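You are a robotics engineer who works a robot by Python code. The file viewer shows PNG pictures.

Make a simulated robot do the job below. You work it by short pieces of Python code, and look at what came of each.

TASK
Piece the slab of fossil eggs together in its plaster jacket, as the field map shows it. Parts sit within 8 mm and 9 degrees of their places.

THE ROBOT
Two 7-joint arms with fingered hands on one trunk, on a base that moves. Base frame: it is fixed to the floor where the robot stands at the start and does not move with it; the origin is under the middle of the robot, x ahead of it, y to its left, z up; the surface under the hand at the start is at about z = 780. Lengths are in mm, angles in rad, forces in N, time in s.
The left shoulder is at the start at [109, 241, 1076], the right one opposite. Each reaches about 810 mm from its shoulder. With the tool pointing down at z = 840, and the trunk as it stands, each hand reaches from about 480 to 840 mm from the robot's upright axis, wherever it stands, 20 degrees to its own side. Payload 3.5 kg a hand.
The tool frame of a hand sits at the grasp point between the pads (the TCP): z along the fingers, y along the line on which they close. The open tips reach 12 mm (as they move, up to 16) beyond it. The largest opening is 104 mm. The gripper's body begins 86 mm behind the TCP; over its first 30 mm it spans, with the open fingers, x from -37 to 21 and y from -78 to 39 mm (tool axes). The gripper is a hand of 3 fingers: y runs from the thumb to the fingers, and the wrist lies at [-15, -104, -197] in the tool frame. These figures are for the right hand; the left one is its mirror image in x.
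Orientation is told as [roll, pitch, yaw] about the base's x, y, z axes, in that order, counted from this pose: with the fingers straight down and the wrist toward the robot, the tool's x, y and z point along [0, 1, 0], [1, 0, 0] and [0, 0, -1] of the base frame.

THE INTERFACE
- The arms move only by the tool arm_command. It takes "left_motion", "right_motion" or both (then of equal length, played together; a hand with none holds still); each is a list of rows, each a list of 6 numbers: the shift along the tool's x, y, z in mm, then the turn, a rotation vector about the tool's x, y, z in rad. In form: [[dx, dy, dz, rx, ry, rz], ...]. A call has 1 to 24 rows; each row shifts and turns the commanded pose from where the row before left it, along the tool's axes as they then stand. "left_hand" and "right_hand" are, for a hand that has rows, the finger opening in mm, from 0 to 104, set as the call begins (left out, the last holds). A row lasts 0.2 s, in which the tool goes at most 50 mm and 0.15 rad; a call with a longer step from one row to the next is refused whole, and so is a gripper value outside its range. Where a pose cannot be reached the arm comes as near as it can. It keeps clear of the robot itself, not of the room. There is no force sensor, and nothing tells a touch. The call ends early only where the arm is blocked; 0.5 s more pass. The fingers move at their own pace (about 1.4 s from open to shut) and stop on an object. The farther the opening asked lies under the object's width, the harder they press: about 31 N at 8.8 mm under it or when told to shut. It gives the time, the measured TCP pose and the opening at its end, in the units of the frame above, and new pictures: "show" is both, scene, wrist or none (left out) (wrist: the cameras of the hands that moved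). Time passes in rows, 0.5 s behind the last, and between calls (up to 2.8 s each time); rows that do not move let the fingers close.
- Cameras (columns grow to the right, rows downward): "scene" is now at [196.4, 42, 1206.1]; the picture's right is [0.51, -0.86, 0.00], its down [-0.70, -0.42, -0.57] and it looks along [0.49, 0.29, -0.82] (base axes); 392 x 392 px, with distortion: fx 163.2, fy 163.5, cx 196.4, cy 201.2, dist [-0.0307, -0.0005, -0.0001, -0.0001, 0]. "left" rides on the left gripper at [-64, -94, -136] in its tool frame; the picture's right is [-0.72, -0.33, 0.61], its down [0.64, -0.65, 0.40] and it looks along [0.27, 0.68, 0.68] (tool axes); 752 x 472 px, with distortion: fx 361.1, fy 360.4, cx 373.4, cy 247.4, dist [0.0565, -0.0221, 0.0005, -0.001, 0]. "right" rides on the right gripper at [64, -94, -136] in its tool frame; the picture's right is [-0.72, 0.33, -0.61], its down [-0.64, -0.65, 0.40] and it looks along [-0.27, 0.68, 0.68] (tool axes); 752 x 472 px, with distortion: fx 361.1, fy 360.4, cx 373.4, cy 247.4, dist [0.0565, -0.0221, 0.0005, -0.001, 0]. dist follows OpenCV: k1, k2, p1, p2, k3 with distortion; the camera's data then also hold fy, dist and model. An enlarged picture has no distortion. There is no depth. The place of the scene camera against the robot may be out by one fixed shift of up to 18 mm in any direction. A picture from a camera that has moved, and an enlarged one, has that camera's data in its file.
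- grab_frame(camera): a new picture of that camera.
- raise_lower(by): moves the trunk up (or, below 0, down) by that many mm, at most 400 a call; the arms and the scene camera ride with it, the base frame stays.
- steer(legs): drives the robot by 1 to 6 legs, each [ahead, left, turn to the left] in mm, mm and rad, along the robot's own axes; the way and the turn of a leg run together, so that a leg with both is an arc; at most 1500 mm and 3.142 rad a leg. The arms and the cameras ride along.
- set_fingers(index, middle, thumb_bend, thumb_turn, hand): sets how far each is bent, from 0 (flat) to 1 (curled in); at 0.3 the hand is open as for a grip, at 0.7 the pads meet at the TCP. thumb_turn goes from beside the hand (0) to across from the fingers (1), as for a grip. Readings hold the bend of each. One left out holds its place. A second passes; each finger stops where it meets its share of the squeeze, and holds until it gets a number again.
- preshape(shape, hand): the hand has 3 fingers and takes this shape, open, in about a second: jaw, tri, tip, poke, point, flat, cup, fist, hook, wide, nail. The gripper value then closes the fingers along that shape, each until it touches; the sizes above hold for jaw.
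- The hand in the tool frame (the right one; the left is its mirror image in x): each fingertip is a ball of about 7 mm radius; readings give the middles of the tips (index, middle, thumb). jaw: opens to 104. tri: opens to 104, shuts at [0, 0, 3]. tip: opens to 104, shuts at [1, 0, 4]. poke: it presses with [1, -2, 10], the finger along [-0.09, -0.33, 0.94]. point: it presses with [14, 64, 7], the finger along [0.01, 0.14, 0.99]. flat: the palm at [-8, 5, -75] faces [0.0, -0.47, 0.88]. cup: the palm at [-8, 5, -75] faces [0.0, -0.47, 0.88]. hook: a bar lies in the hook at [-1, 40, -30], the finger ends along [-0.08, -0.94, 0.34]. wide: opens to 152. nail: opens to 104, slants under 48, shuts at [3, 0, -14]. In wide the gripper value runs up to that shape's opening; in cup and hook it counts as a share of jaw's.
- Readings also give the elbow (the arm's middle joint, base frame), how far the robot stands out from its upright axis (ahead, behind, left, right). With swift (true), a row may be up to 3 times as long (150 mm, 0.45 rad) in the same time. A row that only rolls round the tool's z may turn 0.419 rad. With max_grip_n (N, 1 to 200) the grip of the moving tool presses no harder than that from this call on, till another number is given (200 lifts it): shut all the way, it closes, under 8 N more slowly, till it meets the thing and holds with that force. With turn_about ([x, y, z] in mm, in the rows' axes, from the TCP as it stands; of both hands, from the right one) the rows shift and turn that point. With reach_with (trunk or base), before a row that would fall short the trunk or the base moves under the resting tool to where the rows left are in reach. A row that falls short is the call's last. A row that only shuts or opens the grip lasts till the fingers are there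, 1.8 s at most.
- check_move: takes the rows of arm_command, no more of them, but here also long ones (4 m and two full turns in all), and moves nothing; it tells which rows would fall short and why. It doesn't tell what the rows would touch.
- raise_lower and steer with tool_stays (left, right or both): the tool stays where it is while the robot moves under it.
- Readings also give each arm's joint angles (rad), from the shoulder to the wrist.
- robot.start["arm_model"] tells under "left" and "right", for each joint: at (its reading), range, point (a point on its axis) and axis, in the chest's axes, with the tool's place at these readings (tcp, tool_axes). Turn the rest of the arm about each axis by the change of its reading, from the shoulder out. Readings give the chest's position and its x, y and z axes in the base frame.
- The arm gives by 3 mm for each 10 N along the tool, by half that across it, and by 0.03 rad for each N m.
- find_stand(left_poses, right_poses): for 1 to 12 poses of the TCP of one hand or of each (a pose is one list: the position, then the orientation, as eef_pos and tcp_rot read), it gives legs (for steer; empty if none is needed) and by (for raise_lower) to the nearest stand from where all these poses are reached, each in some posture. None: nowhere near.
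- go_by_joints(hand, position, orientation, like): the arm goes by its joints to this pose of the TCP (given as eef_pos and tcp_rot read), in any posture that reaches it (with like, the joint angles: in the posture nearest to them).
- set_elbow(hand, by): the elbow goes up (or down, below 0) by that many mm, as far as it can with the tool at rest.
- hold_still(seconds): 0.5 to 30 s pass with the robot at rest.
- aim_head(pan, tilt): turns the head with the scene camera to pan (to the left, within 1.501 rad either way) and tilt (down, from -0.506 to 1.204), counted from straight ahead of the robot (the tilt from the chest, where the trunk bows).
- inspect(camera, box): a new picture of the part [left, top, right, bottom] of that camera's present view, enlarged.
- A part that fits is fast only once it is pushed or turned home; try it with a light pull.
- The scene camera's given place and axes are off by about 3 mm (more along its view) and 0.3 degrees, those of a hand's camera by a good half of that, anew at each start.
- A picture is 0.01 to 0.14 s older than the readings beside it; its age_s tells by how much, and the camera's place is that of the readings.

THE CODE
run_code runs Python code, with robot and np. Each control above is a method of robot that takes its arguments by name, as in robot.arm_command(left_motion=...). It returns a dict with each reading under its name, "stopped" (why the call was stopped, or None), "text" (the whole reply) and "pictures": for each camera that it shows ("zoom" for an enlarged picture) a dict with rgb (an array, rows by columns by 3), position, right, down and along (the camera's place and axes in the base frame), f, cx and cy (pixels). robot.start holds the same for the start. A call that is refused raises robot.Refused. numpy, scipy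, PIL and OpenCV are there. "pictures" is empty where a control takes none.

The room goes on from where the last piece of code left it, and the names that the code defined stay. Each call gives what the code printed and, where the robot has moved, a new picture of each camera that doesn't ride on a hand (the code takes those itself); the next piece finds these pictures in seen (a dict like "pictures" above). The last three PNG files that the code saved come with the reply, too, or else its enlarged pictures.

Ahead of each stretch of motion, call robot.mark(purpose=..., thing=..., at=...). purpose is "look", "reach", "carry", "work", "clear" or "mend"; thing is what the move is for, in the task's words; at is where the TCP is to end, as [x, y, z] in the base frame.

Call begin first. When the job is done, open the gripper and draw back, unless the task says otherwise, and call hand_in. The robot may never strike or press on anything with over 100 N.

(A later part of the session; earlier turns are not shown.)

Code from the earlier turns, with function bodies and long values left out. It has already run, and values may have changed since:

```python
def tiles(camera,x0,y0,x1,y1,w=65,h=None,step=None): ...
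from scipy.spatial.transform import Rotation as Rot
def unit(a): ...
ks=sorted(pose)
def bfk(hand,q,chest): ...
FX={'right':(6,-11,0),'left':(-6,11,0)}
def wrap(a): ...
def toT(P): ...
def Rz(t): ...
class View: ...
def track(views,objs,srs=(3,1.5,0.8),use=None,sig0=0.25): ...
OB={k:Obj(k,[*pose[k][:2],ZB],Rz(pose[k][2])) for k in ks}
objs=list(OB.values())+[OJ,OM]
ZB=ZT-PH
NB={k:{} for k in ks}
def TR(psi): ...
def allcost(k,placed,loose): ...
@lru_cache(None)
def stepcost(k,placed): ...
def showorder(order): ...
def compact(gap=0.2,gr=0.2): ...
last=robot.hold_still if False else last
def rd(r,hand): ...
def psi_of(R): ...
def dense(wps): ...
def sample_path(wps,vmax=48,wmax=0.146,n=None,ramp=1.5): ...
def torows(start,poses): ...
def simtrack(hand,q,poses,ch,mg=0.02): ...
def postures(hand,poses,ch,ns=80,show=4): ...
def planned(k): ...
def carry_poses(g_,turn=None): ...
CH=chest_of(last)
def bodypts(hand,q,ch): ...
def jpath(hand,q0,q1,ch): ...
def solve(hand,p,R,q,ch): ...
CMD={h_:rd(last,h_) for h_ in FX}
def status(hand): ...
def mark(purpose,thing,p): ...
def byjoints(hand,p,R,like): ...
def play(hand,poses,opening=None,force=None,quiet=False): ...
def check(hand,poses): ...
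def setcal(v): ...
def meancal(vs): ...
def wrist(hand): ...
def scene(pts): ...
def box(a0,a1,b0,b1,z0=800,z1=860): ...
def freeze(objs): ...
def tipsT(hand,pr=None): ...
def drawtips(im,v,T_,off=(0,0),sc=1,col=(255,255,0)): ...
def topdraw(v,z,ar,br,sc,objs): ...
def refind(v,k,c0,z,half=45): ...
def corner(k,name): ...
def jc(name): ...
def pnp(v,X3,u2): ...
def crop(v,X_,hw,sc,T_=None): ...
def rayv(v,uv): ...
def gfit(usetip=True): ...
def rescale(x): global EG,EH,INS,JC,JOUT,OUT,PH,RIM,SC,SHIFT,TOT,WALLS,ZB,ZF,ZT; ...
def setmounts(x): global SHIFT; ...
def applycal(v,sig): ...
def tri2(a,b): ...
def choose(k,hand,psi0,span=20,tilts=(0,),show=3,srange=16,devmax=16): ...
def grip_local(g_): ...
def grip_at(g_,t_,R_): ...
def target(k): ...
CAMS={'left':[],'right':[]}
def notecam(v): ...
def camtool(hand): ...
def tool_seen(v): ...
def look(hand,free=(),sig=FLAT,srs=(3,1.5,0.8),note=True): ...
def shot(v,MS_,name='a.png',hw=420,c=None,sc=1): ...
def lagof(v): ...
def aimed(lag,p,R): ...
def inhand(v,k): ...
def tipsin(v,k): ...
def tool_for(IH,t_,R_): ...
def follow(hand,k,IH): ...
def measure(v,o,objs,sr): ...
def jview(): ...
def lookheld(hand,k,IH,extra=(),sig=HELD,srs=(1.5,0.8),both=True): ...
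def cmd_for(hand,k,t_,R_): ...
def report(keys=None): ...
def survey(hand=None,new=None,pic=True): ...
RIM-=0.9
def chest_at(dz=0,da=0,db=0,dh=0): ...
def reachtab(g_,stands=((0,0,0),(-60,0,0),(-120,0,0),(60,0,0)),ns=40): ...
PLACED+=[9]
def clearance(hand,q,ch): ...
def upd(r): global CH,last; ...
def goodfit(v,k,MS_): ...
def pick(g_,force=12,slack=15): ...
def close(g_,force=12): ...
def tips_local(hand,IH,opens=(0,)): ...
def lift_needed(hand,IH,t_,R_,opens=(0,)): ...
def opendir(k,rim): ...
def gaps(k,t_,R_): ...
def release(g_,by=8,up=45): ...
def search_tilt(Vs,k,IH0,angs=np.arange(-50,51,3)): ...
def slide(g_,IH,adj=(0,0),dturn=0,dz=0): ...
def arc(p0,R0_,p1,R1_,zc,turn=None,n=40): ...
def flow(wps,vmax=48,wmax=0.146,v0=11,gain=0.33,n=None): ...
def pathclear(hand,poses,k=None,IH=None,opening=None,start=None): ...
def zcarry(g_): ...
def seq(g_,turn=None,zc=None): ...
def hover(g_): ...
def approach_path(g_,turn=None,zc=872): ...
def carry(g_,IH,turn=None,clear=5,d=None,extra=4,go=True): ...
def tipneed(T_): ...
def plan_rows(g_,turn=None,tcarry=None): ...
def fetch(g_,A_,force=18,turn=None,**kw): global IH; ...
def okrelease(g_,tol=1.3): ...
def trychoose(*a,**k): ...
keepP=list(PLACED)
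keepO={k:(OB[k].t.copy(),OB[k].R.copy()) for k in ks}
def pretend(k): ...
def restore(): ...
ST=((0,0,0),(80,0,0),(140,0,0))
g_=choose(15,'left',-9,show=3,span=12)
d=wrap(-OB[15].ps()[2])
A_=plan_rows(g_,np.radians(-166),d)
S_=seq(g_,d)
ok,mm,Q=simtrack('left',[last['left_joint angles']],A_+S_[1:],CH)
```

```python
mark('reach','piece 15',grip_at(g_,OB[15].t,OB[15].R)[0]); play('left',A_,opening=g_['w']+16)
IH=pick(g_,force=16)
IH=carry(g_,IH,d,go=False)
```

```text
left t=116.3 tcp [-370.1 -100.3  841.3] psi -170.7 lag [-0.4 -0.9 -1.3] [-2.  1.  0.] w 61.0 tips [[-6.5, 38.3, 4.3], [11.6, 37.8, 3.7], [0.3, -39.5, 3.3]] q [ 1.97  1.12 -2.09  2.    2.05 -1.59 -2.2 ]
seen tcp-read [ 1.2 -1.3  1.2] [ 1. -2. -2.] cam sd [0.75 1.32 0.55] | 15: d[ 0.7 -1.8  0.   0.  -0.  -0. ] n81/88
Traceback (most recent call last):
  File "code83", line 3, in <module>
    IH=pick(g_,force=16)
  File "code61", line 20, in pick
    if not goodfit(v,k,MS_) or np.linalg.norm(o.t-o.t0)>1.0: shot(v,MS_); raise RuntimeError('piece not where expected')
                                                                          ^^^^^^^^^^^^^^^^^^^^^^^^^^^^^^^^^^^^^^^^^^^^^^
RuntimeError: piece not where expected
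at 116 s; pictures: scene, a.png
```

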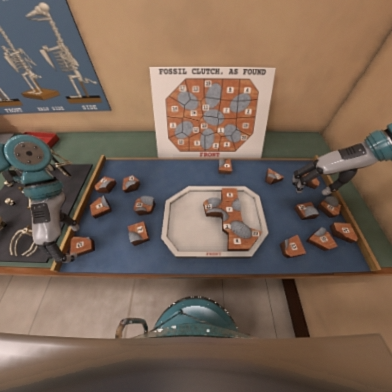

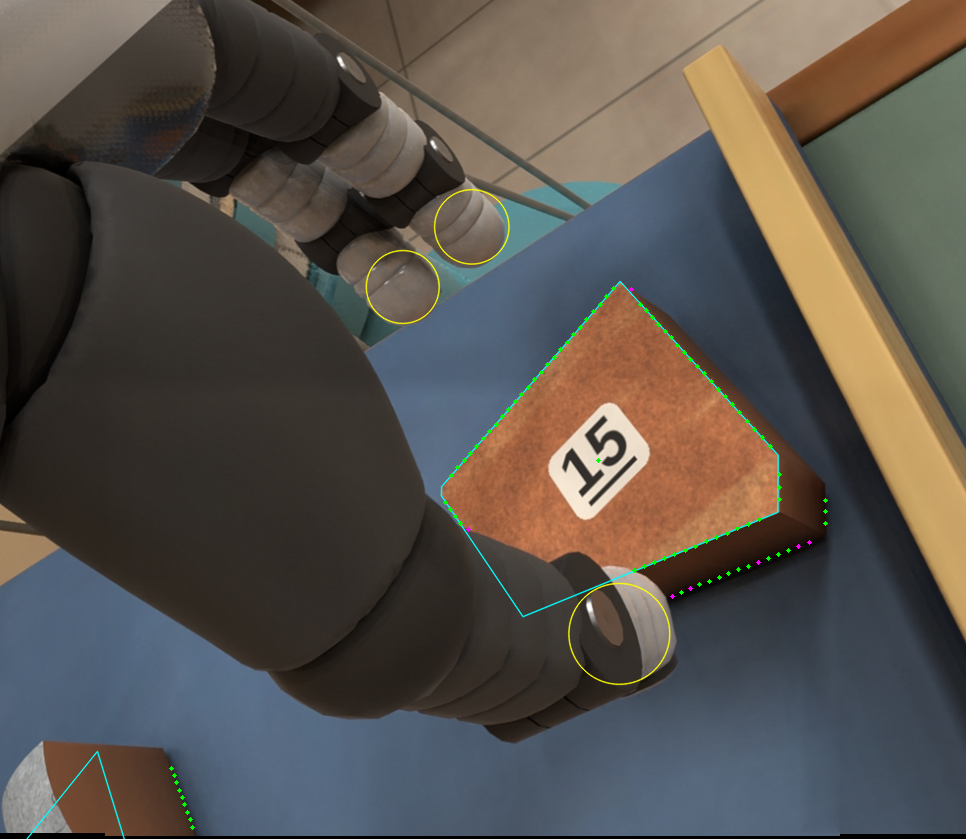

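```python
def notecam(v):
    if v.sd[:3].max()<0.4: p,R=rd(last,v.name); CAMS[v.name].append((R.T@(v.t-p),R.T@v.R))
CAMS['left'].pop()
def wrist(hand):
    v=View(tiles(hand,0,0,752,472,w=256,h=162),hand); p,R=rd(last,hand); c,Rc=camtool(hand); v.t=p+R@c; v.R=R@Rc; v.prior([0.8]*3+[0.003]*3); return v
for h_ in FX: print(h_,len(CAMS[h_]),camtool(h_)[0].round(2),np.std([c[0] for c in CAMS[h_]],0).round(2))
OB[15].t=OB[15].t0.copy(); OB[15].R=OB[15].R0.copy()
def pick(g_,force=12):
    k=g_['k']; hand=g_['hand']; SG=[0.7,0.7,0.05,1e-4,1e-4,0.02]; v,MS_=look(hand,[k],sig=SG); o=OB[k]
    if not goodfit(v,k,MS_) or np.linalg.norm(o.t-o.t0)>1.5: shot(v,MS_); raise RuntimeError('piece not where expected')
    lag=lagof(v); pg,Rg=grip_at(g_,o.t,o.R); e=aimed(lag,pg,Rg)
    play(hand,sample_path([CMD[hand],(e[0]+[0,0,min(24,CMD[hand][0][2]-e[0][2]-4)],e[1]),e],vmax=15),quiet=True)
    v,MS_=look(hand,[k],sig=SG); p,R=tool_seen(v); pg,Rg=grip_at(g_,o.t,o.R); print('off',(p-pg).round(1),'tips over foot',(tipsT(hand,(p,R))[:,2]-ZB).round(1))
    if np.linalg.norm(p-pg)>2.2 or np.linalg.norm(o.t-o.t0)>1.5 or (p-pg)[2]>1.3: shot(v,MS_); raise RuntimeError('hand off the grip')
    return close(g_,force)
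IH=pick(g_,force=16)
IH=carry(g_,IH,d,go=False)
```

```text
right 13 [  59.67  -90.11 -132.44] [0.66 0.68 0.44]
left 22 [ -62.33  -92.03 -133.96] [0.44 0.66 0.69]
seen tcp-read [0.5 0.  1. ] [-1. -2. -1.] cam sd [0.55 0.56 0.41] | 15: d[-0.2 -0.4 -0.   0.   0.  -0. ] n84/86
seen tcp-read [ 0.  -0.4  0.5] [-1. -1. -0.] cam sd [0.56 0.56 0.45] | 15: d[ 0.4  0.4  0.  -0.   0.  -0. ] n74/78
off [-0.5  0.3  0.3] tips over foot [16.6 17.2 17.4]
left t=118.9 tcp [-370.   -98.5  810.3] psi -170.5 lag [-0.1  0.3 -0.5] [-4. -2.  4.] w 40.7 tips [[-5.8, 28.1, 4.0], [10.7, 24.9, 3.4], [0.1, -29.4, 2.4]] q [ 1.92  1.09 -2.14  1.97  2.01 -1.51 -2.23]
seen tcp-read [ 0.  -0.4  0.5] [-1. -0. -0.] cam sd [0.67 0.75 0.49] | 15: d[-0.8  2.  -0.   0.1 -0.  -0.1] n59/63
tip heights [16.7 17.3 18.1] from faces [4.5 4.7 5.7]
drop 10.3 open 0.59 off [8.  2.6 0. ] first stop 14.3 gaps there {20: 5.6, 1: 8.8, 7: 8.5, 'rim': -7.7} at target {20: 0.2, 1: 0.6, 7: 0.8, 'rim': 0.1}
26 rows; clear [(5.1, 20), (6.7, 'rim'), (8.1, 1)]
at 119 s; pictures: scene, a.png
```

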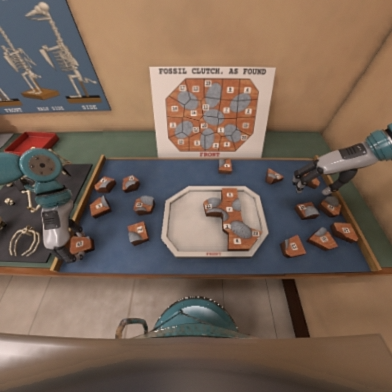

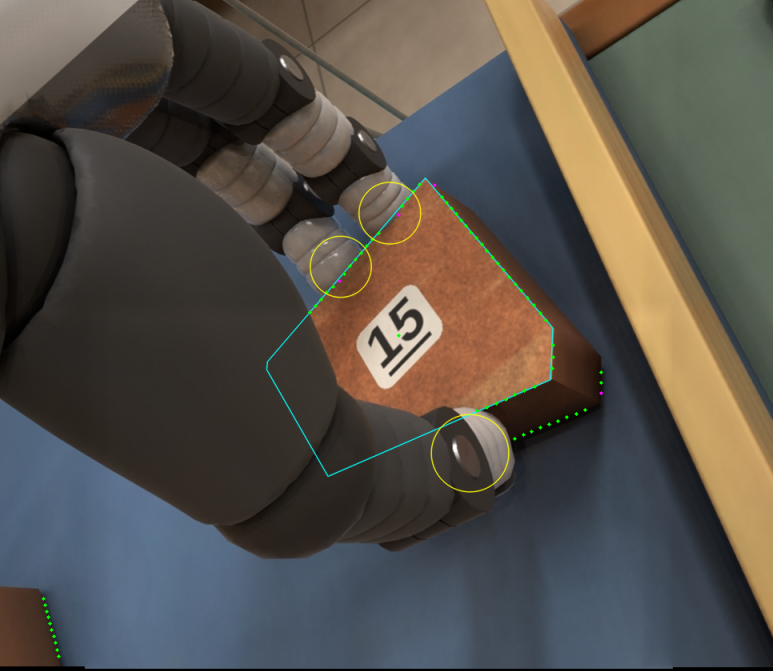

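```python
def quickcheck(hand,k,IH):
    v=wrist(hand); follow(hand,k,IH); freeze(objs); OB[k].prior([1.2,1.2,1.2,.015,.015,.015]); v.prior([.05]*3+[1e-4]*3)
    MS_=track([v],objs,srs=(2,1.2,0.8),use=lambda v_,o:o.k==k); o=OB[k]; sl=np.r_[o.t-o.t0,np.degrees(Rot.from_matrix(o.R@o.R0.T).as_rotvec())]
    print('after lift: slip',sl.round(1),'n',len(MS_[v,o]),goodfit(v,k,MS_))
    if not goodfit(v,k,MS_) or np.abs(sl).max()>2.5: shot(v,MS_); raise RuntimeError('slipped')
def carry(g_,IH,turn=None,clear=5,d=None,extra=4,go=True,split=False):
    k=g_['k']; hand=g_['hand']; t_,R_=target(k); drop=max(0.6,lift_needed(hand,IH,t_,R_,(0,2,4,6)))
    d_,op=opendir(k,drop<6)
    if op<0.3 and drop<6: d_,op=opendir(k,False)
    if d is not None: d_=unit(np.array(d,float))
    off=np.r_[d_*min(clear/max(op,0.1),13),0]
    hgt=max(drop,RIM+1,max(lift_needed(hand,IH,t_+off*s_+[x,y,0],R_) for s_ in(0.5,1) for x in(-1.5,1.5) for y in(-1.5,1.5)))+extra
    print('drop %.1f'%drop,'open %.2f'%op,'off',off.round(1),'first stop %.1f'%hgt,'gaps there',gaps(k,t_+off,R_),'at target',gaps(k,t_,R_))
    e=tool_for(IH,t_+off+[0,0,hgt],R_); P=flow(arc(*CMD[hand],*e,zcarry(g_),turn))
    res=check(hand,P+[tool_for(IH,t_+[0,0,drop],R_)]); pc=pathclear(hand,P,k,IH); print(len(P),'rows; clear',pc)
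    if 'every row' not in res: raise RuntimeError(res)
    if pc[0][0]<2.8: raise RuntimeError('path too near')
    if not go: return IH
    mark('carry','piece %d'%k,tool_for(IH,t_+[0,0,drop],R_)[0])
    if len(P)>24 or split:
        n_=max(len(P)-24,2); play(hand,P[:n_],quiet=True); quickcheck(hand,k,IH); P=P[n_:]
    play(hand,P)
    v,MS_,IH=lookheld(hand,k,IH,extra=[j for j in NB[k] if j in PLACED]); print('gaps',gaps(k,OB[k].t,OB[k].R))
    return IH
IH=carry(g_,IH,d)
```

```text
drop 10.3 open 0.59 off [8.  2.6 0. ] first stop 14.3 gaps there {20: 5.6, 1: 8.8, 7: 8.5, 'rim': -7.7} at target {20: 0.2, 1: 0.6, 7: 0.8, 'rim': 0.1}
26 rows; clear [(5.1, 20), (6.7, 'rim'), (8.1, 1)]
after lift: slip [-0.   0.2 -0.2  0.3 -0.2  0.2] n 61 True
left t=125.0 tcp [128.8 -29.9 837.7] psi -8.4 lag [ 0.2  0.5 -0.9] [ 0. -1.  4.] w 38.5 tips [[-5.0, 27.7, 4.0], [11.0, 24.0, 4.2], [0.1, -29.4, 2.4]] q [ 1.49 -0.31 -1.64  1.59  0.65 -1.7   1.7 ]
held 15: slip [ 0.3 -0.3 -0.7 -0.7 -0.   0.6] n60/60 n0/0 sd [0.2  0.31 0.35] [0.28 0.39 0.2 ] | from target [ 9.5  2.6 13.1] [-0.7 -0.   0.9] cam sd [0.09 0.06 0.09]
   nb 1 moved [0.2 0.1 0. ] n [14, 26]
   nb 20 moved [ 0.   0.1 -0.1] n [17, 33]
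   nb 7 moved [ 0.1 -0.   0. ] n [15, 0]
gaps {20: 5.7, 1: 10.0, 7: 9.6, 'rim': -9.6}
at 125 s; pictures: scene, a.png, b.png
```

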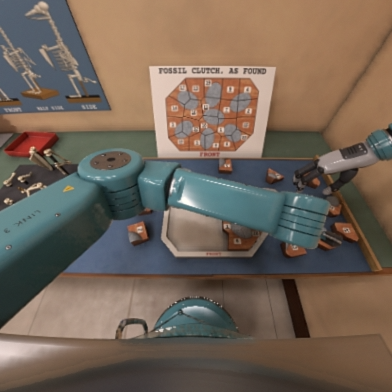

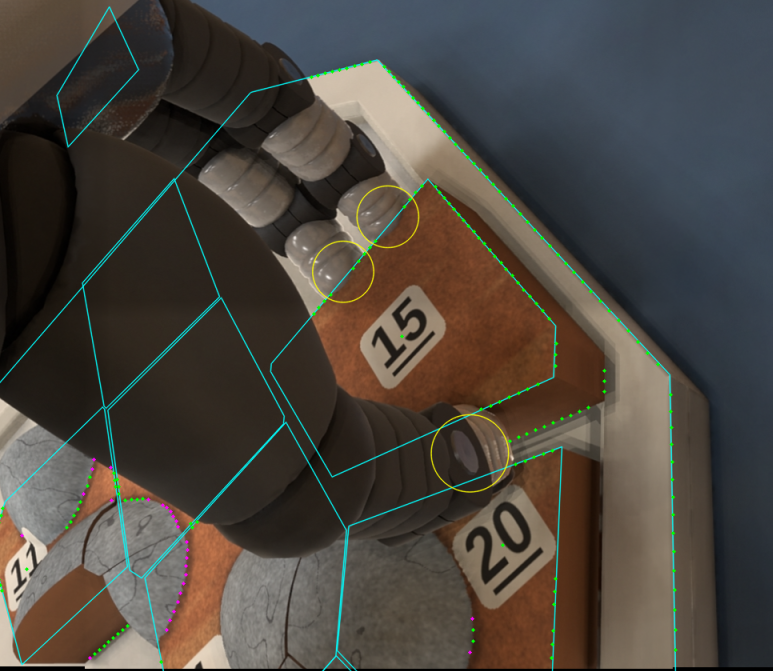

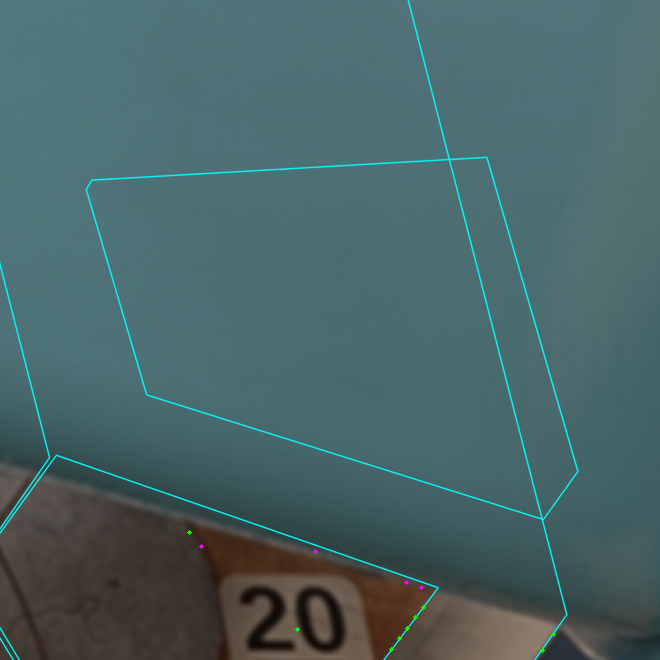

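```python
ADJ=np.array([-0.4,0.3]); IH=slide(g_,IH,adj=ADJ)
```

```text
release height 10.0
left t=126.3 tcp [118.6 -33.2 835.3] psi -9.2 lag [-0.  -0.2 -0.3] [-5. -3.  6.] w 38.6 tips [[-5.0, 27.7, 4.0], [11.0, 24.0, 4.2], [-1.6, -28.3, 2.9]] q [ 1.49 -0.27 -1.65  1.65  0.64 -1.7   1.71]
held 15: slip [ 0.7  0.1 -0.1 -0.1 -0.   1.3] n48/51 n0/0 sd [0.21 0.35 0.38] [0.3  0.4  0.22] | from target [ 0.1  0.1 10.7] [-0.4 -0.2  1.3] cam sd [0.09 0.06 0.09]
   nb 1 moved [-0.1  0.1  0.2] n [12, 19]
   nb 20 moved [-0.2 -0.   0.2] n [21, 23]
   nb 7 moved [0. 0. 0.] n [0, 0]
gaps {20: 0.0, 1: 0.4, 7: 0.8, 'rim': -0.4} fingers clear by 1.4
at 126 s; pictures: scene, a.png, b.png
```

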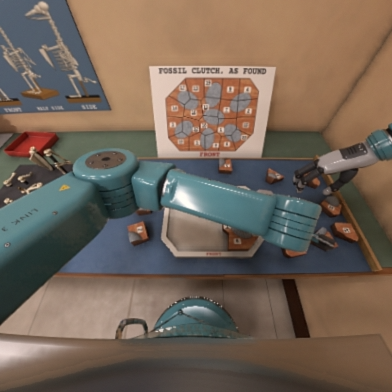

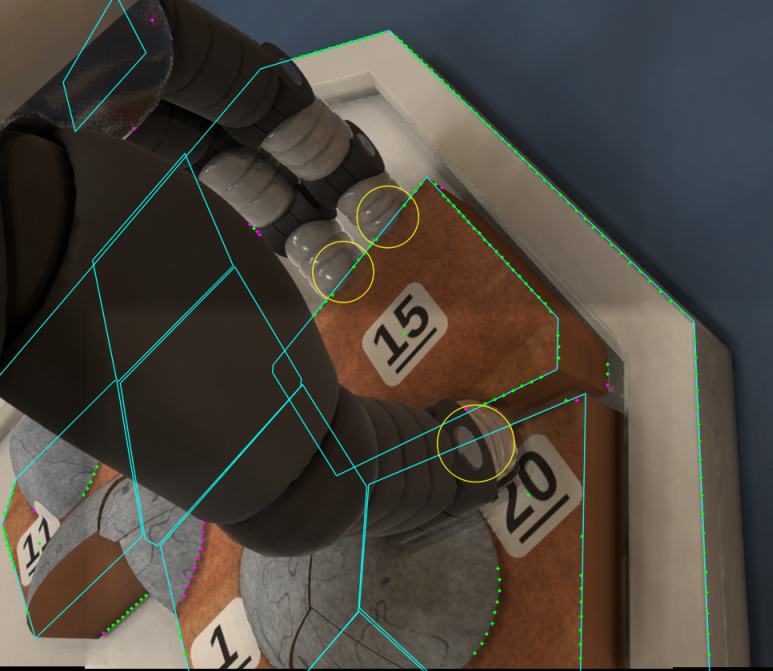

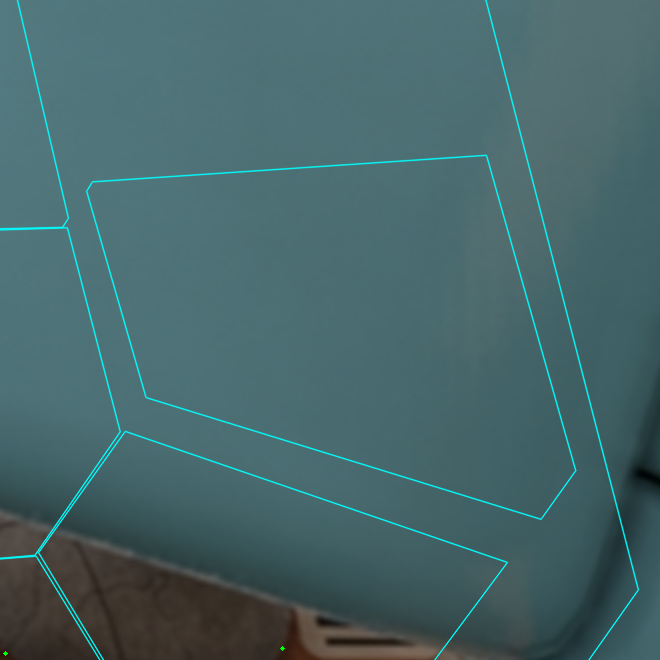

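```python
Vs,MS_=release(g_,by=5)
```

```text
20:(0.1,-0.2,-0.7°) 6:(0.2,-0.2,-0.2°) 1:(-0.3,-0.5,0.5°) 7:(-1.4,-0.6,-0.4°) 9:(-0.9,-0.0,-0.8°) 11:(-1.3,1.3,0.4°) 15:(-1.0,0.6,0.6°)
free fit of 15 [-1.   0.   0.7] [-0.9  0.2  0.5] sd [0.19 0.21 0.27] [15, 68]
gaps {20: 0.5, 1: -0.3, 7: -0.1, 'rim': 1.1}
at 129 s; pictures: scene, b.png, a.png
```

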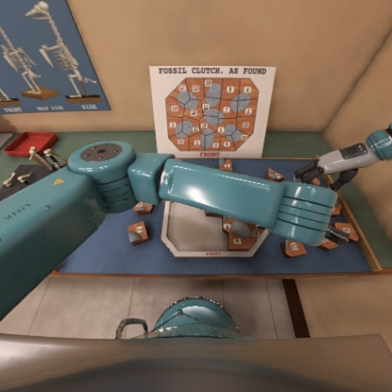

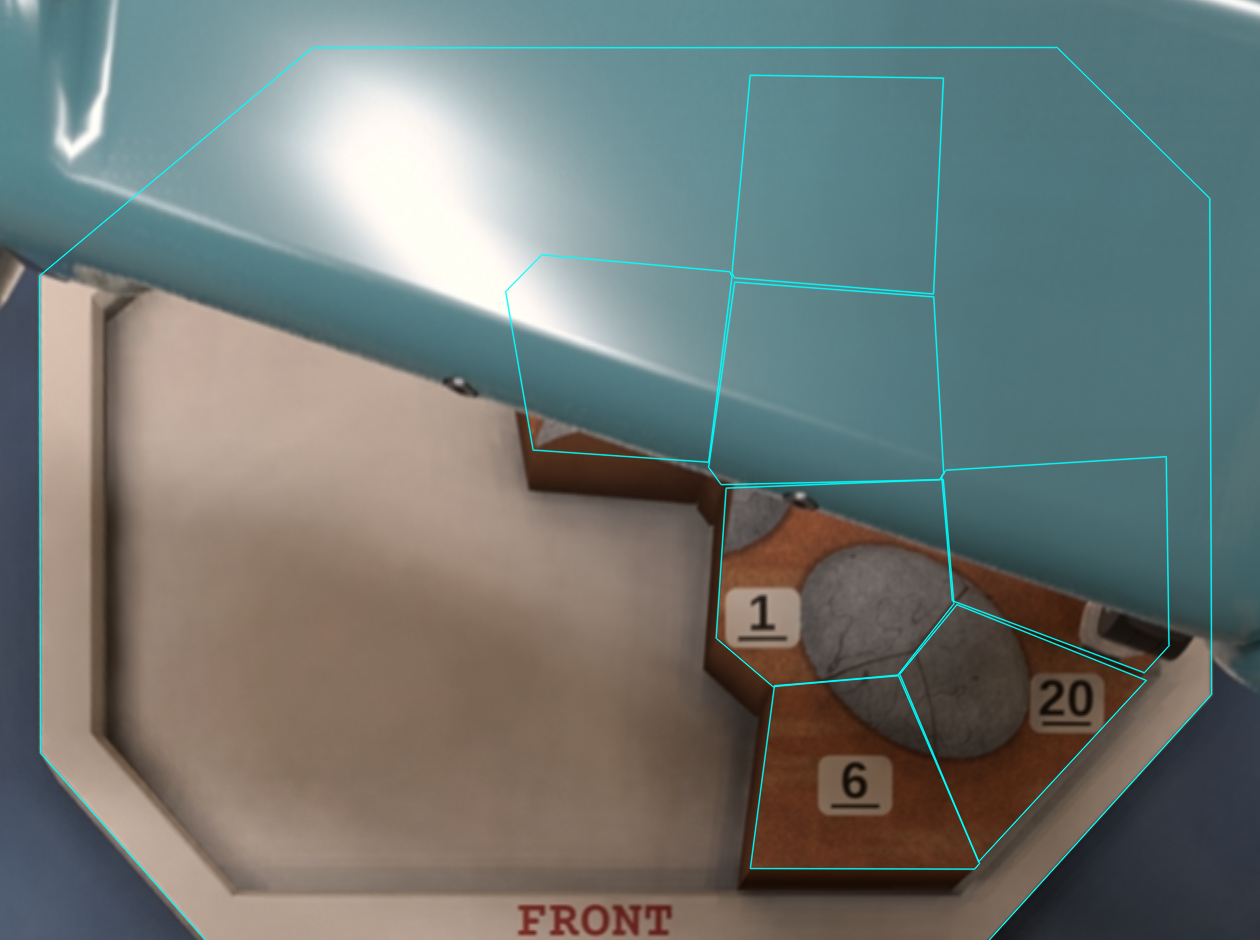

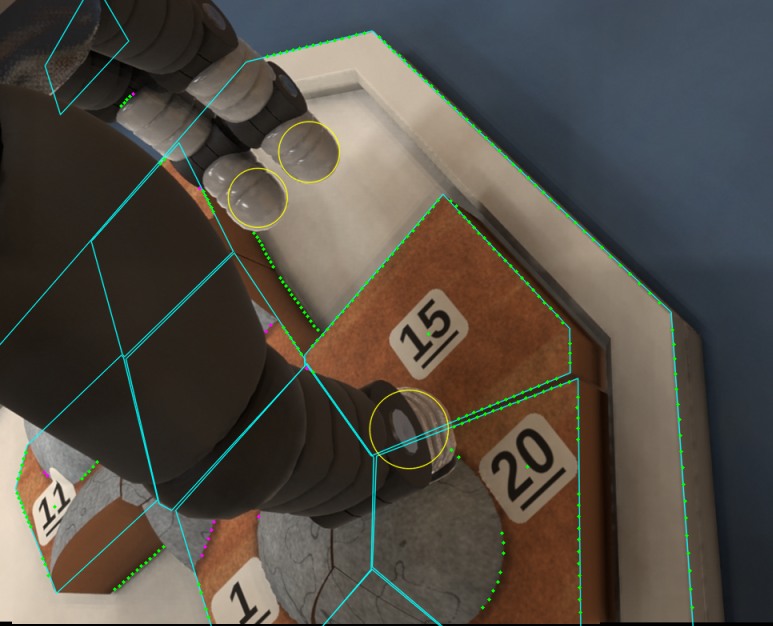

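```python
g_=choose(18,'right',90,show=2,span=12)
mark('reach','piece 18',grip_at(g_,OB[18].t,OB[18].R)[0])
def trunk(by,stays=None):
    r=robot.raise_lower(by=by,**({'tool_stays':stays} if stays else {})); upd(r)
    for h_ in FX:
        if stays not in(h_,'both'): CMD[h_]=rd(last,h_)
    print('chest',CH[0].round(0),{h_:rd(last,h_)[0].round(0) for h_ in FX})
def play2(PL,PR,oL=None,oR=None):
    assert len(PL)==len(PR)<=24; kw={}
    if oL is not None: kw['left_hand']=float(oL)
    if oR is not None: kw['right_hand']=float(oR)
    r=robot.arm_command(left_motion=torows(CMD['left'],PL),right_motion=torows(CMD['right'],PR),**kw); upd(r); CMD['left']=PL[-1]; CMD['right']=PR[-1]; bad=False
    for h_ in FX:
        p,R=rd(r,h_)
        if r['stopped'] or np.linalg.norm(p-CMD[h_][0])>8: CMD[h_]=(p,R); bad=True
        status(h_)
    if bad: print(r['text']); raise RuntimeError('move fell short')
def both(WL,WR):
    n_=max(len(flow(w_,v0=16,gain=0.5)) for w_ in(WL,WR)); PL,PR=[flow(w_,v0=16,gain=0.5,n=n_) for w_ in(WL,WR)]
    print(n_,'rows',robot.check_move(left_motion=torows(CMD['left'],PL),right_motion=torows(CMD['right'],PR))['text'].split('\n')[0] if n_<=24 else 'too long')
    Qs={}
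    for h_,P in(('left',PL),('right',PR)):
        ok,mm,Q=simtrack(h_,[last[h_+'_joint angles']],P,CH); Qs[h_]=bodypts(h_,Q[:,0],CH); print(' ',h_,ok,mm.round(2),clearance(h_,Q[:,0],CH),pathclear(h_,P))
    print('  arms apart',np.linalg.norm(Qs['left'][:,:,None]-Qs['right'][:,None],axis=-1).min((1,2)).round(0))
    return PL,PR
trunk(100)
parkL=(np.array([-440,70,960.]),TR(np.radians(15)))
PL,PR=both(arc(*CMD['left'],*parkL,960),arc(*CMD['right'],*hover(g_),900))
print(check('right',PR+seq(g_)[1:]))
```

```text
k18 right psi 90.0 pick 83 s 5 dev [ 4.  4. -4.] mg 7.2 w 56.0 tilt 0 zf 16.7 zt 16.7 drop 11.6 room 21.9 cost 2.7
k18 right psi 90.0 pick 83 s 6 dev [ 4.  4. -4.] mg 8.0 w 55.8 tilt 0 zf 16.7 zt 16.7 drop 11.6 room 22.1 cost 2.8
chest [  51.  182. 1221.] {'right': array([ 264.,   21., 1003.]), 'left': array([119., -32., 965.])}
14 rows every row is in reach
  left [ True] [0.03] {'table': 99.0, 'board': 204.0, 'back': 317.0, 'wall': 370.0} [(136.9, 'wall'), (139.4, 'rim')]
  right [ True] [0.09] {'table': -18.0, 'board': 220.0, 'back': 390.0, 'wall': 42.0} [(20.4, 18), (26.4, 'rim'), (156.5, 'wall')]
  arms apart [ 70.  73.  78.  85.  93.  95.  97. 101. 100. 100. 100.  97. 125. 147.]
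right hand would fall short: row 12, 14, 15, 21, 22, 23 (row 12: the arm would meet the other arm; short by 10.0 mm and 0.0 rad; the last pose is in reach with the trunk moved by 150.0 mm; with reach_with the robot looks for a place from which the rows are in reach)
at 131 s; pictures: scene
```

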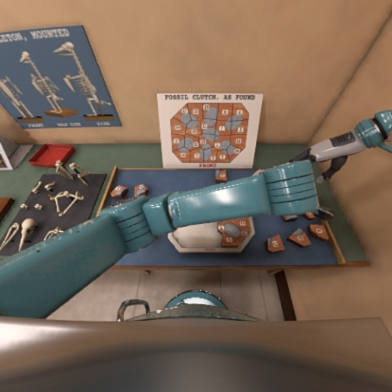

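```python
def stagger(WL,WR,lead,n=4):
    PL,PR=flow(WL,v0=16,gain=0.5),flow(WR,v0=16,gain=0.5)
    if lead=='left': PR=[CMD['right']]*n+PR
    else: PL=[CMD['left']]*n+PL
    N=max(len(PL),len(PR)); PL=PL+[PL[-1]]*(N-len(PL)); PR=PR+[PR[-1]]*(N-len(PR))
    print(N,'rows',robot.check_move(left_motion=torows(CMD['left'],PL),right_motion=torows(CMD['right'],PR))['text'].split('\n')[0] if N<=24 else 'too long')
    Qs={}
    for h_,P in(('left',PL),('right',PR)):
        ok,mm,Q=simtrack(h_,[last[h_+'_joint angles']],P,CH); Qs[h_]=bodypts(h_,Q[:,0],CH); print(' ',h_,ok,mm.round(2),clearance(h_,Q[:,0],CH),pathclear(h_,P))
    print('  arms apart',np.linalg.norm(Qs['left'][:,:,None]-Qs['right'][:,None],axis=-1).min((1,2)).round(0))
    return PL,PR
WR=[CMD['right']]+arc(np.array([-60,25,900.]),hover(g_)[1],*hover(g_),880)
PL,PR=stagger(arc(*CMD['left'],*parkL,960),WR,'left',3)
play2(PL,PR,oR=g_['w']+15)
print(check('right',seq(g_)))
```

```text
16 rows every row is in reach
  left [ True] [0.03] {'table': 99.0, 'board': 204.0, 'back': 317.0, 'wall': 370.0} [(136.9, 'wall'), (139.4, 'rim')]
  right [ True] [0.13] {'table': -18.0, 'board': 220.0, 'back': 390.0, 'wall': 39.0} [(20.4, 18), (26.4, 'rim'), (156.5, 'wall')]
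  arms apart [ 89. 121. 167. 191. 192. 187. 183. 182. 182. 184. 185. 184. 174. 153.
 142. 147.]
right t=134.2 tcp [-211.7   25.8  842. ] psi 83.4 lag [ 0.5  0.3 -0.6] [ 3.  1. -2.] w 70.3 tips [[5.5, 42.4, 3.6], [-11.2, 42.0, 3.8], [-0.6, -42.7, 4.0]] q [ 1.25 -0.07 -1.54  1.09 -1.78  0.8   2.78]
left t=134.2 tcp [-439.7   72.6  959.9] psi 14.9 lag [ 0.3  2.6 -0.1] [-3. -3. -2.] w 51.7 tips [[-6.2, 32.8, 3.2], [11.1, 33.3, 4.1], [0.0, -33.4, 3.2]] q [ 1.21  1.3  -1.22  1.98  0.87 -1.15  1.05]
every row is in reach
at 134 s; pictures: scene
```

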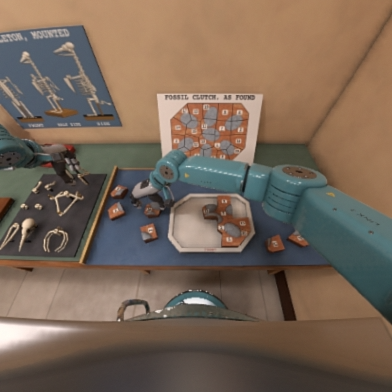

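```python
Vs,MS_=survey(None,15,pic=False)
CDEP=4.0; g_['zf']=g_['zt']=16.3
IH=pick(g_,force=18)
IH=carry(g_,IH)
```

```text
20:(0.0,-0.6,-0.5°) 6:(-0.0,-0.4,-0.1°) 1:(-0.6,-0.6,0.7°) 7:(-1.4,-0.7,-0.5°) 9:(-1.0,-0.2,-0.9°) 11:(-1.7,1.1,0.6°) 15:(-1.1,0.4,0.6°)
free fit of 15 [-0.7  0.8 -1.1] [-0.8  0.2  0.5] sd [0.5  0.74 1.34] [73]
seen tcp-read [0.  0.5 0.4] [-1.  0.  1.] cam sd [0.16 0.27 0.24] | 18: d[ 0.2  0.1  0.  -0.   0.   0.1] n93/101
seen tcp-read [ 0.7 -1.3 -0.2] [-1. -0.  1.] cam sd [0.12 0.23 0.22] | 18: d[ 0.   0.1  0.  -0.   0.  -0. ] n82/85
off [-0.2 -0.2 -0.5] tips over foot [15.9 15.8 15.5]
right t=136.8 tcp [-212.8   27.   809.9] psi 83.4 lag [-0.2  2.1 -0.4] [ 7.  1. -4.] w 50.7 tips [[6.4, 30.4, 4.3], [-10.7, 33.2, 3.8], [-0.5, -33.7, 3.1]] q [ 1.19 -0.1  -1.56  1.   -1.77  0.76  2.7 ]
seen tcp-read [ 0.6 -1.2 -0. ] [-2. -1.  1.] cam sd [0.13 0.24 0.22] | 18: d[ 1.4  0.  -0.  -0.1 -0.  -0.4] n66/74
tip heights [15.5 16.1 16.7] from faces [3.9 5.5 4.8]
drop 11.8 open 0.69 off [-5.4 -4.8  0. ] first stop 15.8 gaps there {1: 4.5, 7: 6.2, 11: 6.3} at target {1: -0.6, 7: -1.0, 11: 1.0}
11 rows; clear [(4.5, 1), (5.7, 11), (6.2, 7)]
right t=139.5 tcp [ -4.  -44.3 839.5] psi 90.2 lag [0.3 0.9 0.3] [ 0. -4. -1.] w 48.6 tips [[6.4, 30.4, 4.3], [-10.7, 33.2, 3.8], [-0.5, -33.7, 3.1]] q [ 1.21  0.65 -1.59  1.86 -1.77  0.79  2.69]
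held 18: slip [-0.   0.3 -0.2 -0.3 -0.2  0.3] n48/49 n39/45 sd [0.15 0.15 0.18] [0.46 0.31 0.28] | from target [-4.8 -3.6 15.6] [-0.2 -0.4  0.2] cam sd [0.08 0.11 0.13]
   nb 1 moved [ 0. -0. -0.] n [11, 26]
   nb 7 moved [ 0.2 -0.1 -0.7] n [8, 15]
   nb 11 moved [0.5 0.3 0.2] n [12, 0]
gaps {1: 4.1, 7: 5.1, 11: 5.3}
at 140 s; pictures: scene, a.png, b.png
```

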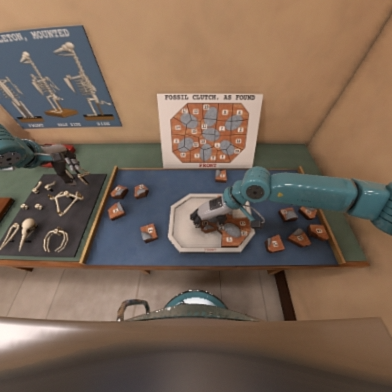

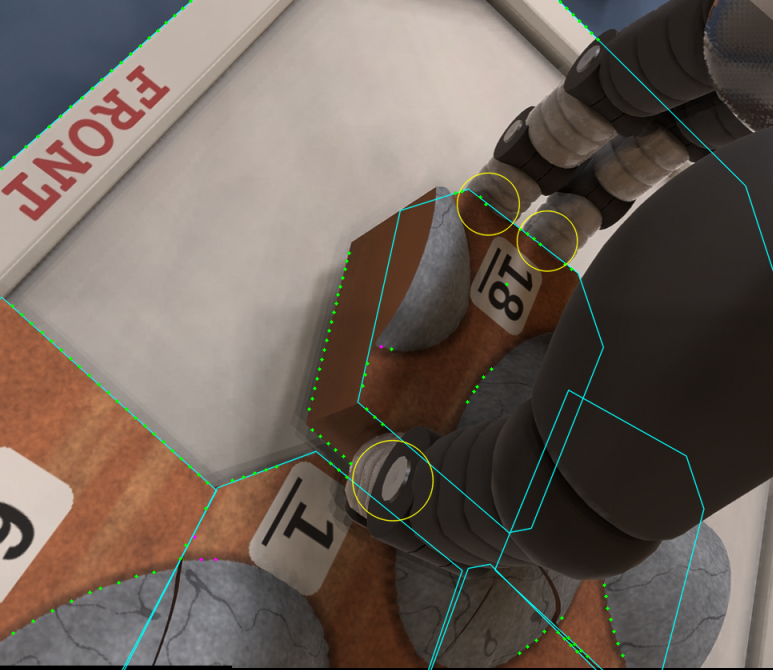

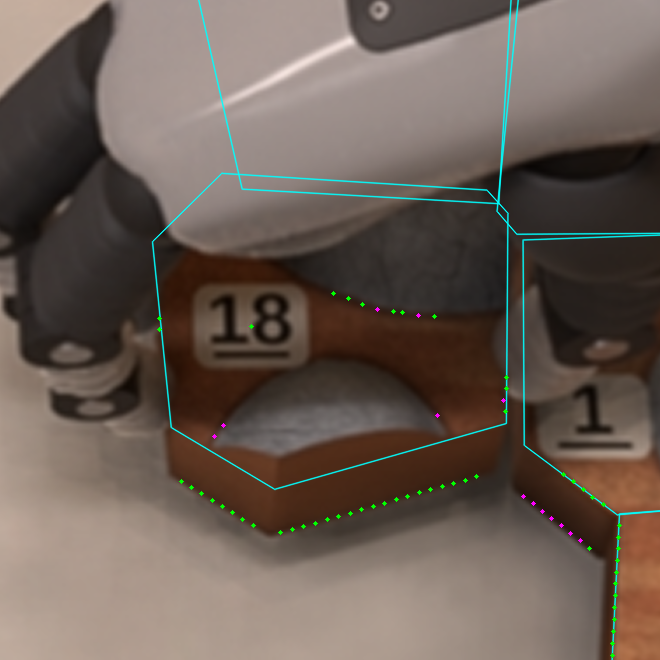

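```python
ADJ=np.array([-1.0,0.1]); IH=slide(g_,IH,adj=ADJ); okrelease(g_)
Vs,MS_=release(g_,by=5)
```

```text
release height 11.7
right t=140.4 tcp [ 1.000e-01 -4.100e+01  8.358e+02] psi 90.4 lag [0.4 0.6 0.4] [-3. -2.  4.] w 48.7 tips [[6.4, 30.4, 4.3], [-10.8, 31.5, 4.7], [0.8, -34.4, 2.6]] q [ 1.2   0.66 -1.59  1.84 -1.74  0.78  2.65]
held 18: slip [ 0.1 -0.5 -0.1 -0.2 -0.1 -0.7] n44/50 n40/51 sd [0.14 0.15 0.17] [0.41 0.29 0.22] | from target [-0.7 -1.2 12.3] [-0.4  0.  -0.6] cam sd [0.08 0.1  0.12]
   nb 1 moved [-0.2  0.2 -0.9] n [17, 23]
   nb 7 moved [-0.  0.  0.] n [21, 15]
   nb 11 moved [ 0.1  0.4 -0.5] n [17, 0]
gaps {1: -0.1, 7: 0.3, 11: 2.9} fingers clear by 2.2
Traceback (most recent call last):
  File "code91", line 2, in <module>
    ADJ=np.array([-1.0,0.1]); IH=slide(g_,IH,adj=ADJ); okrelease(g_)
                                                       ~~~~~~~~~^^^^
  File "code75", line 4, in okrelease
    if np.linalg.norm(e-ADJ)>tol or np.abs(r).max()>2.5: raise RuntimeError('not at its place: %s %s'%(e.round(1),r.round(1)))
                                                         ^^^^^^^^^^^^^^^^^^^^^^^^^^^^^^^^^^^^^^^^^^^^^^^^^^^^^^^^^^^^^^^^^^^^^
RuntimeError: not at its place: [-0.7 -1.2] [-0.4  0.  -0.6]
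at 140 s; pictures: scene, a.png, b.png
```

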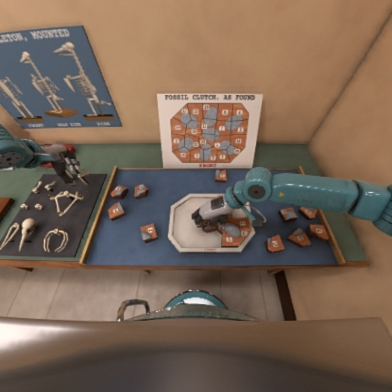

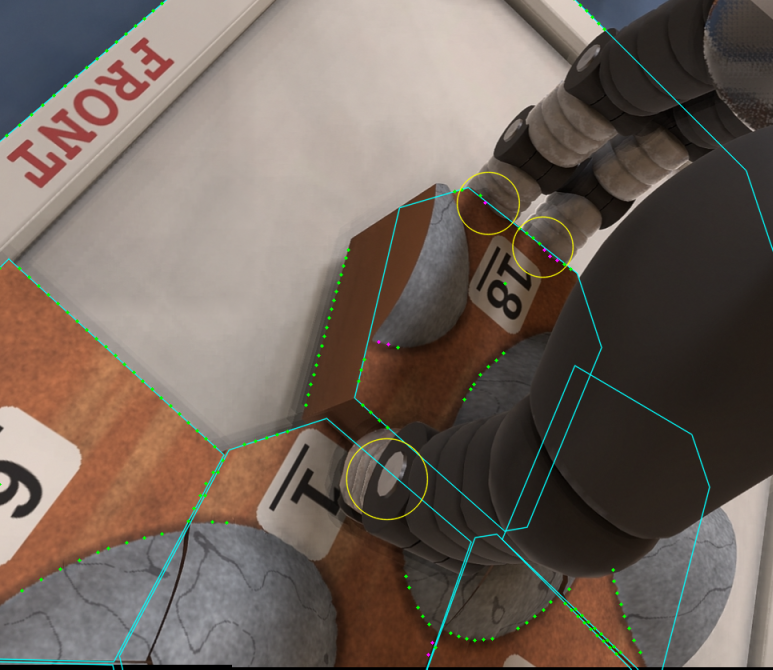

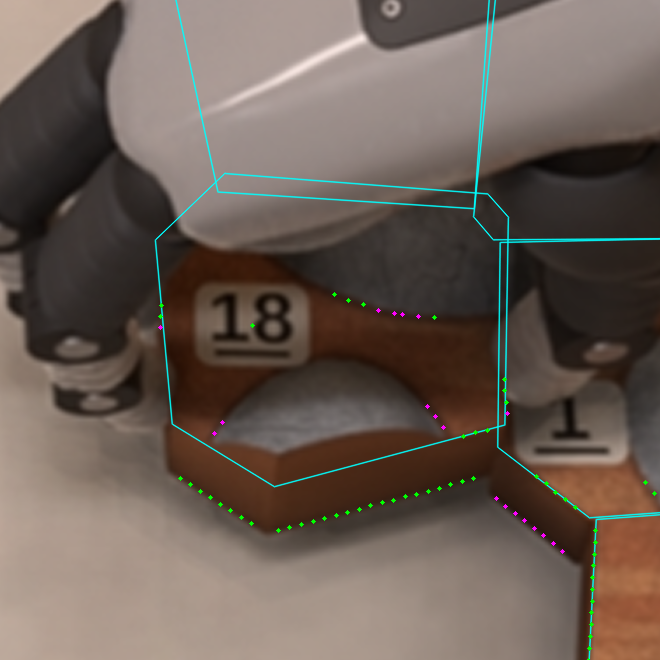

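```python
def nudge(g_,IH,d,dturn=0,dz=0):
    k=g_['k']; hand=g_['hand']; o=OB[k]
    play(hand,[cmd_for(hand,k,o.t+np.r_[d,dz],Rz(np.radians(dturn))@o.R)],quiet=True)
    v,MS_,IH=lookheld(hand,k,IH,extra=[j for j in NB[k] if j in PLACED]); print('gaps',gaps(k,OB[k].t,OB[k].R)); return IH
IH=nudge(g_,IH,(-0.8,1.7),0.4); ADJ=np.array([-1.3,0.1]); okrelease(g_,1.0)
Vs,MS_=release(g_,by=5)
```

```text
held 18: slip [ 0.1 -0.1  0.1 -0.1 -0.   0. ] n41/44 n41/52 sd [0.14 0.16 0.17] [0.43 0.3  0.22] | from target [-0.8  0.6 12.2] [-0.5 -0.1 -0.6] cam sd [0.08 0.1  0.12]
   nb 1 moved [ 0.3 -0.1 -1.4] n [16, 24]
   nb 7 moved [ 0.3  0.6 -0. ] n [21, 16]
   nb 11 moved [ 0.1  0.2 -0.5] n [17, 0]
gaps {1: 0.3, 7: -0.0, 11: 1.5}
20:(-0.0,-0.6,-0.5°) 6:(-0.0,-0.4,-0.2°) 1:(-0.3,-0.6,-1.6°) 7:(-0.9,-0.2,-1.4°) 9:(-1.1,-0.2,-0.9°) 11:(-1.1,1.9,-0.4°) 15:(-1.0,0.4,0.6°) 18:(-0.8,-0.8,0.2°)
free fit of 18 [-0.7 -0.9  0.2] [-0.1 -0.   0.2] sd [0.14 0.13 0.19] [88, 85]
gaps {1: 0.3, 7: 0.8, 11: 2.8}
at 143 s; pictures: scene, b.png, a.png
```

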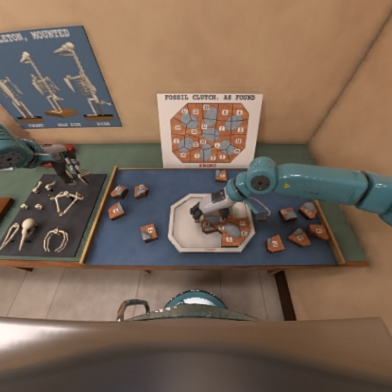

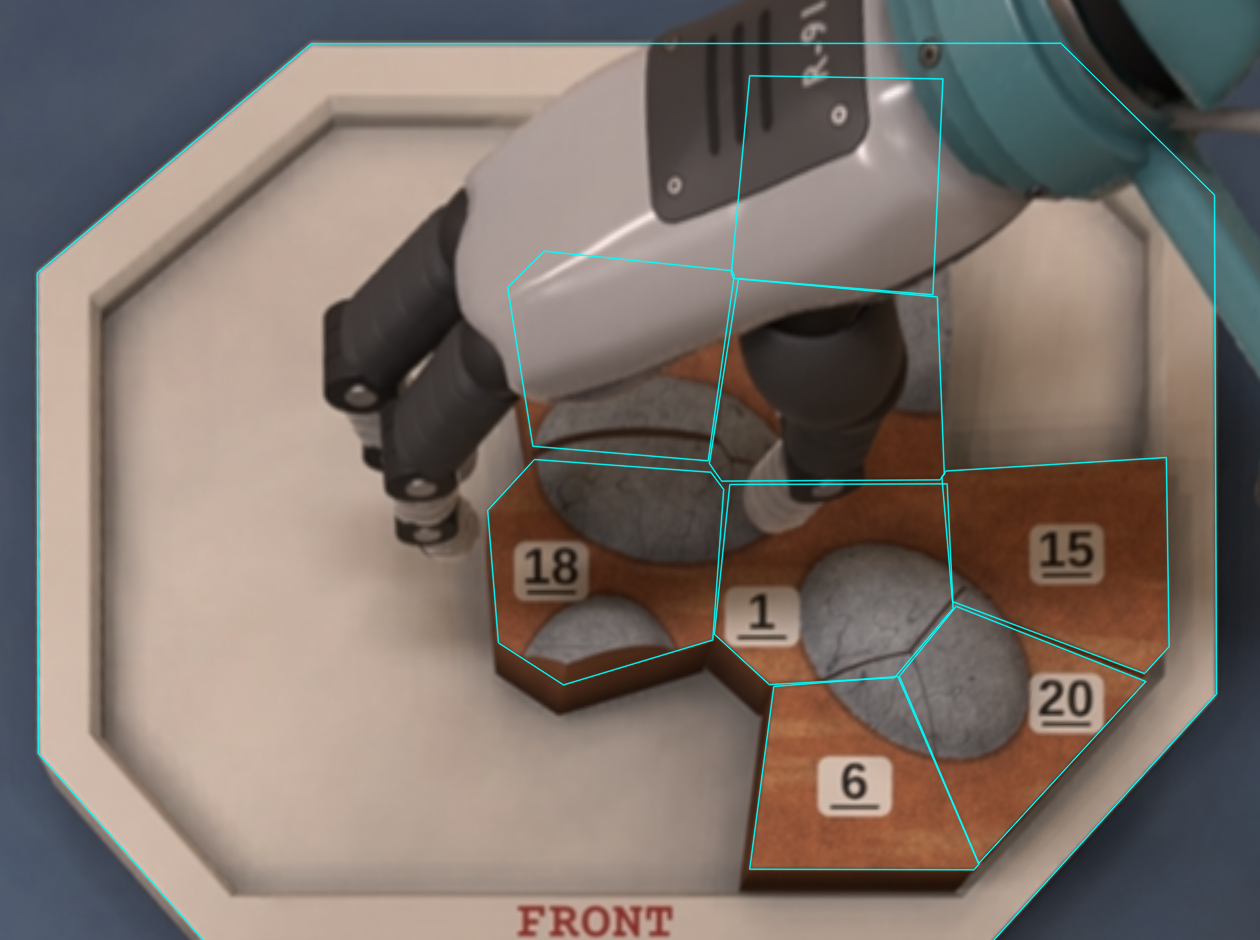

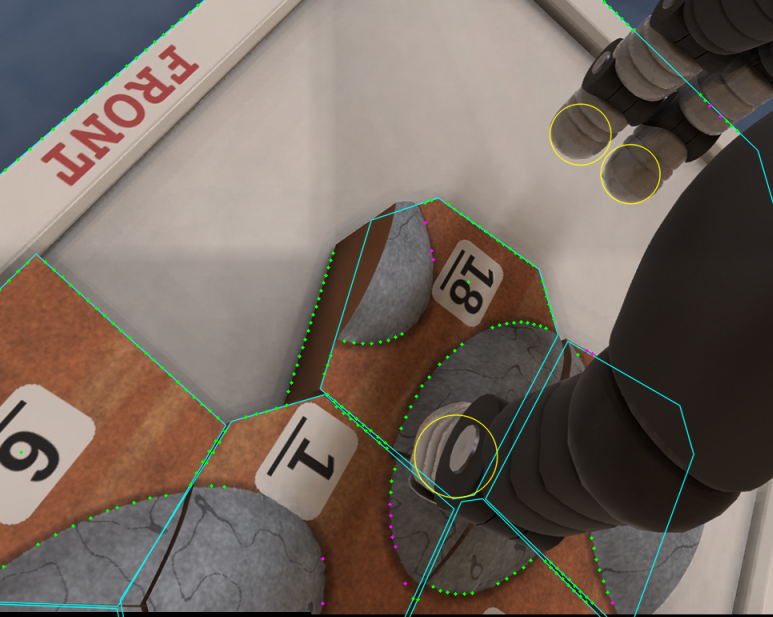

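```python
g_=choose(2,'right',3,show=2,span=12); A_=plan_rows(g_)
cand=postures('right',seq(g_),CH,ns=150,show=4); print(last['right_joint angles'])
g2=choose(2,'right',-87,show=2,span=12); A2=plan_rows(g2)
```

```text
k2 right psi 4.5 pick 114 s 2 dev [ 1.  1. -2.] mg 20.3 w 45.4 tilt 0 zf 16.3 zt 16.3 drop 12.0 room 28.7 cost 1.7
k2 right psi 4.5 pick 114 s 3 dev [ 1.  1. -2.] mg 19.3 w 45.4 tilt 0 zf 16.3 zt 16.3 drop 12.0 room 28.3 cost 1.7
7 rows: right hand would fall short: row 19, 20, 21, 22, 23, 24 (row 19: joint 5, 7 at its end (1 is at the shoulder); short by 21.0 mm and 0.14 rad; another posture of the arm reaches the last pose; with reach_with the robot looks for a place from which the rows are in reach) [(12.7, 2), (25.5, 'rim'), (26.1, 18)]
 my model [False] [0.02] {'table': -51.0, 'board': 178.0, 'back': 377.0, 'wall': 162.0}
  margin 0.30 [ 1.24 -0.07 -1.55  1.24  1.59 -0.99 -0.82] -> [ 1.03  0.85 -1.38  2.2   0.43 -1.36  1.3 ] elbow [[140.0, -97.0, 1091.0], [398.0, -188.0, 1089.0]]
  margin 0.27 [ 1.46 -0.1  -1.86  1.24  1.95 -0.75 -0.88] -> [ 1.51  0.82 -1.93  2.2   0.49 -1.21  1.62] elbow [[132.0, -79.0, 1145.0], [393.0, -147.0, 1170.0]]
  margin 0.25 [ 0.96 -0.13 -1.15  1.24  1.2  -1.29 -0.88] -> [ 0.46  0.59 -0.69  2.2   0.25 -1.54  0.79] elbow [[124.0, -138.0, 1031.0], [343.0, -257.0, 981.0]]
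  margin 0.02 [ 1.72 -0.23 -2.25  1.24 -0.51  0.52  1.92] -> [ 2.    0.51 -2.54  2.2   0.47 -0.96  2.14] elbow [[98.0, -78.0, 1210.0], [324.0, -102.0, 1280.0]]
[1.264, 0.679, -1.574, 1.895, -1.705, 0.817, 2.684]
k2 right psi -79.5 pick 30 s -9 dev [-10. -10.  -7.] mg 7.6 w 56.2 tilt 0 zf 16.3 zt 16.3 drop 12.0 room 35.9 cost 6.1
k2 right psi -81.0 pick 28 s -9 dev [-9. -9. -5.] mg 6.8 w 56.0 tilt 0 zf 16.3 zt 16.3 drop 12.5 room 37.0 cost 6.1
10 rows: every row is in reach [(20.6, 2), (25.0, 18), (31.8, 1)]
 my model [False] [0.02] {'table': -114.0, 'board': 160.0, 'back': 414.0, 'wall': 153.0}
at 143 s; pictures: scene
```

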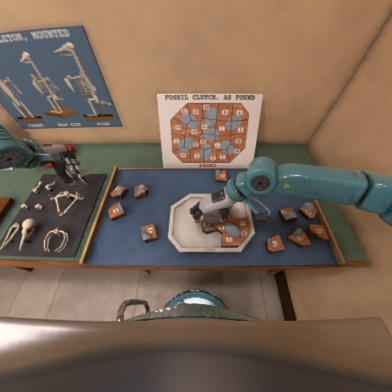

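```python
hv=hover(g_)
for up_ in(80,120):
    pH=hv[0]+[0,0,up_]; q,ok=solve('right',pH,hv[1],cand[0],CH); path=np.linspace(last['right_joint angles'],q,20)
    print(q.round(2),ok,jpath('right',last['right_joint angles'],q,CH),'left arm apart',np.linalg.norm(bodypts('right',path,CH)[:,:,None]-bodypts('left',np.array([last['left_joint angles']]),CH)[0][None,None],axis=-1).min().round(0))
    print(toT(bfk('right',path[::2],CH)[0]).round(0).tolist(), bodypts('right',path[::2],CH)[:,:6,2].min(1).round(0))
```

```text
[ 1.36 -0.04 -1.49  1.36  1.62 -1.07 -0.7 ] True {'table': 6.0, 'board': 224.0, 'back': 348.0, 'wall': 147.0} left arm apart 96.0
[[-0.0, -39.0, 867.0], [-74.0, -46.0, 910.0], [-134.0, -31.0, 962.0], [-176.0, 4.0, 1005.0], [-199.0, 48.0, 1027.0], [-210.0, 85.0, 1021.0], [-212.0, 101.0, 994.0], [-212.0, 86.0, 957.0], [-211.0, 41.0, 927.0], [-211.0, -25.0, 918.0]] [852. 880. 916. 952. 971. 968. 948. 924. 909. 903.]
[ 1.42 -0.04 -1.45  1.4   1.66 -1.12 -0.64] True {'table': 6.0, 'board': 237.0, 'back': 341.0, 'wall': 147.0} left arm apart 90.0
[[-0.0, -39.0, 867.0], [-76.0, -44.0, 916.0], [-136.0, -28.0, 973.0], [-178.0, 8.0, 1023.0], [-201.0, 53.0, 1050.0], [-211.0, 91.0, 1050.0], [-214.0, 106.0, 1025.0], [-215.0, 90.0, 991.0], [-214.0, 44.0, 964.0], [-213.0, -24.0, 957.0]] [852. 885. 927. 969. 993. 995. 978. 957. 944. 942.]
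at 143 s; pictures: none, as the robot has not moved
```

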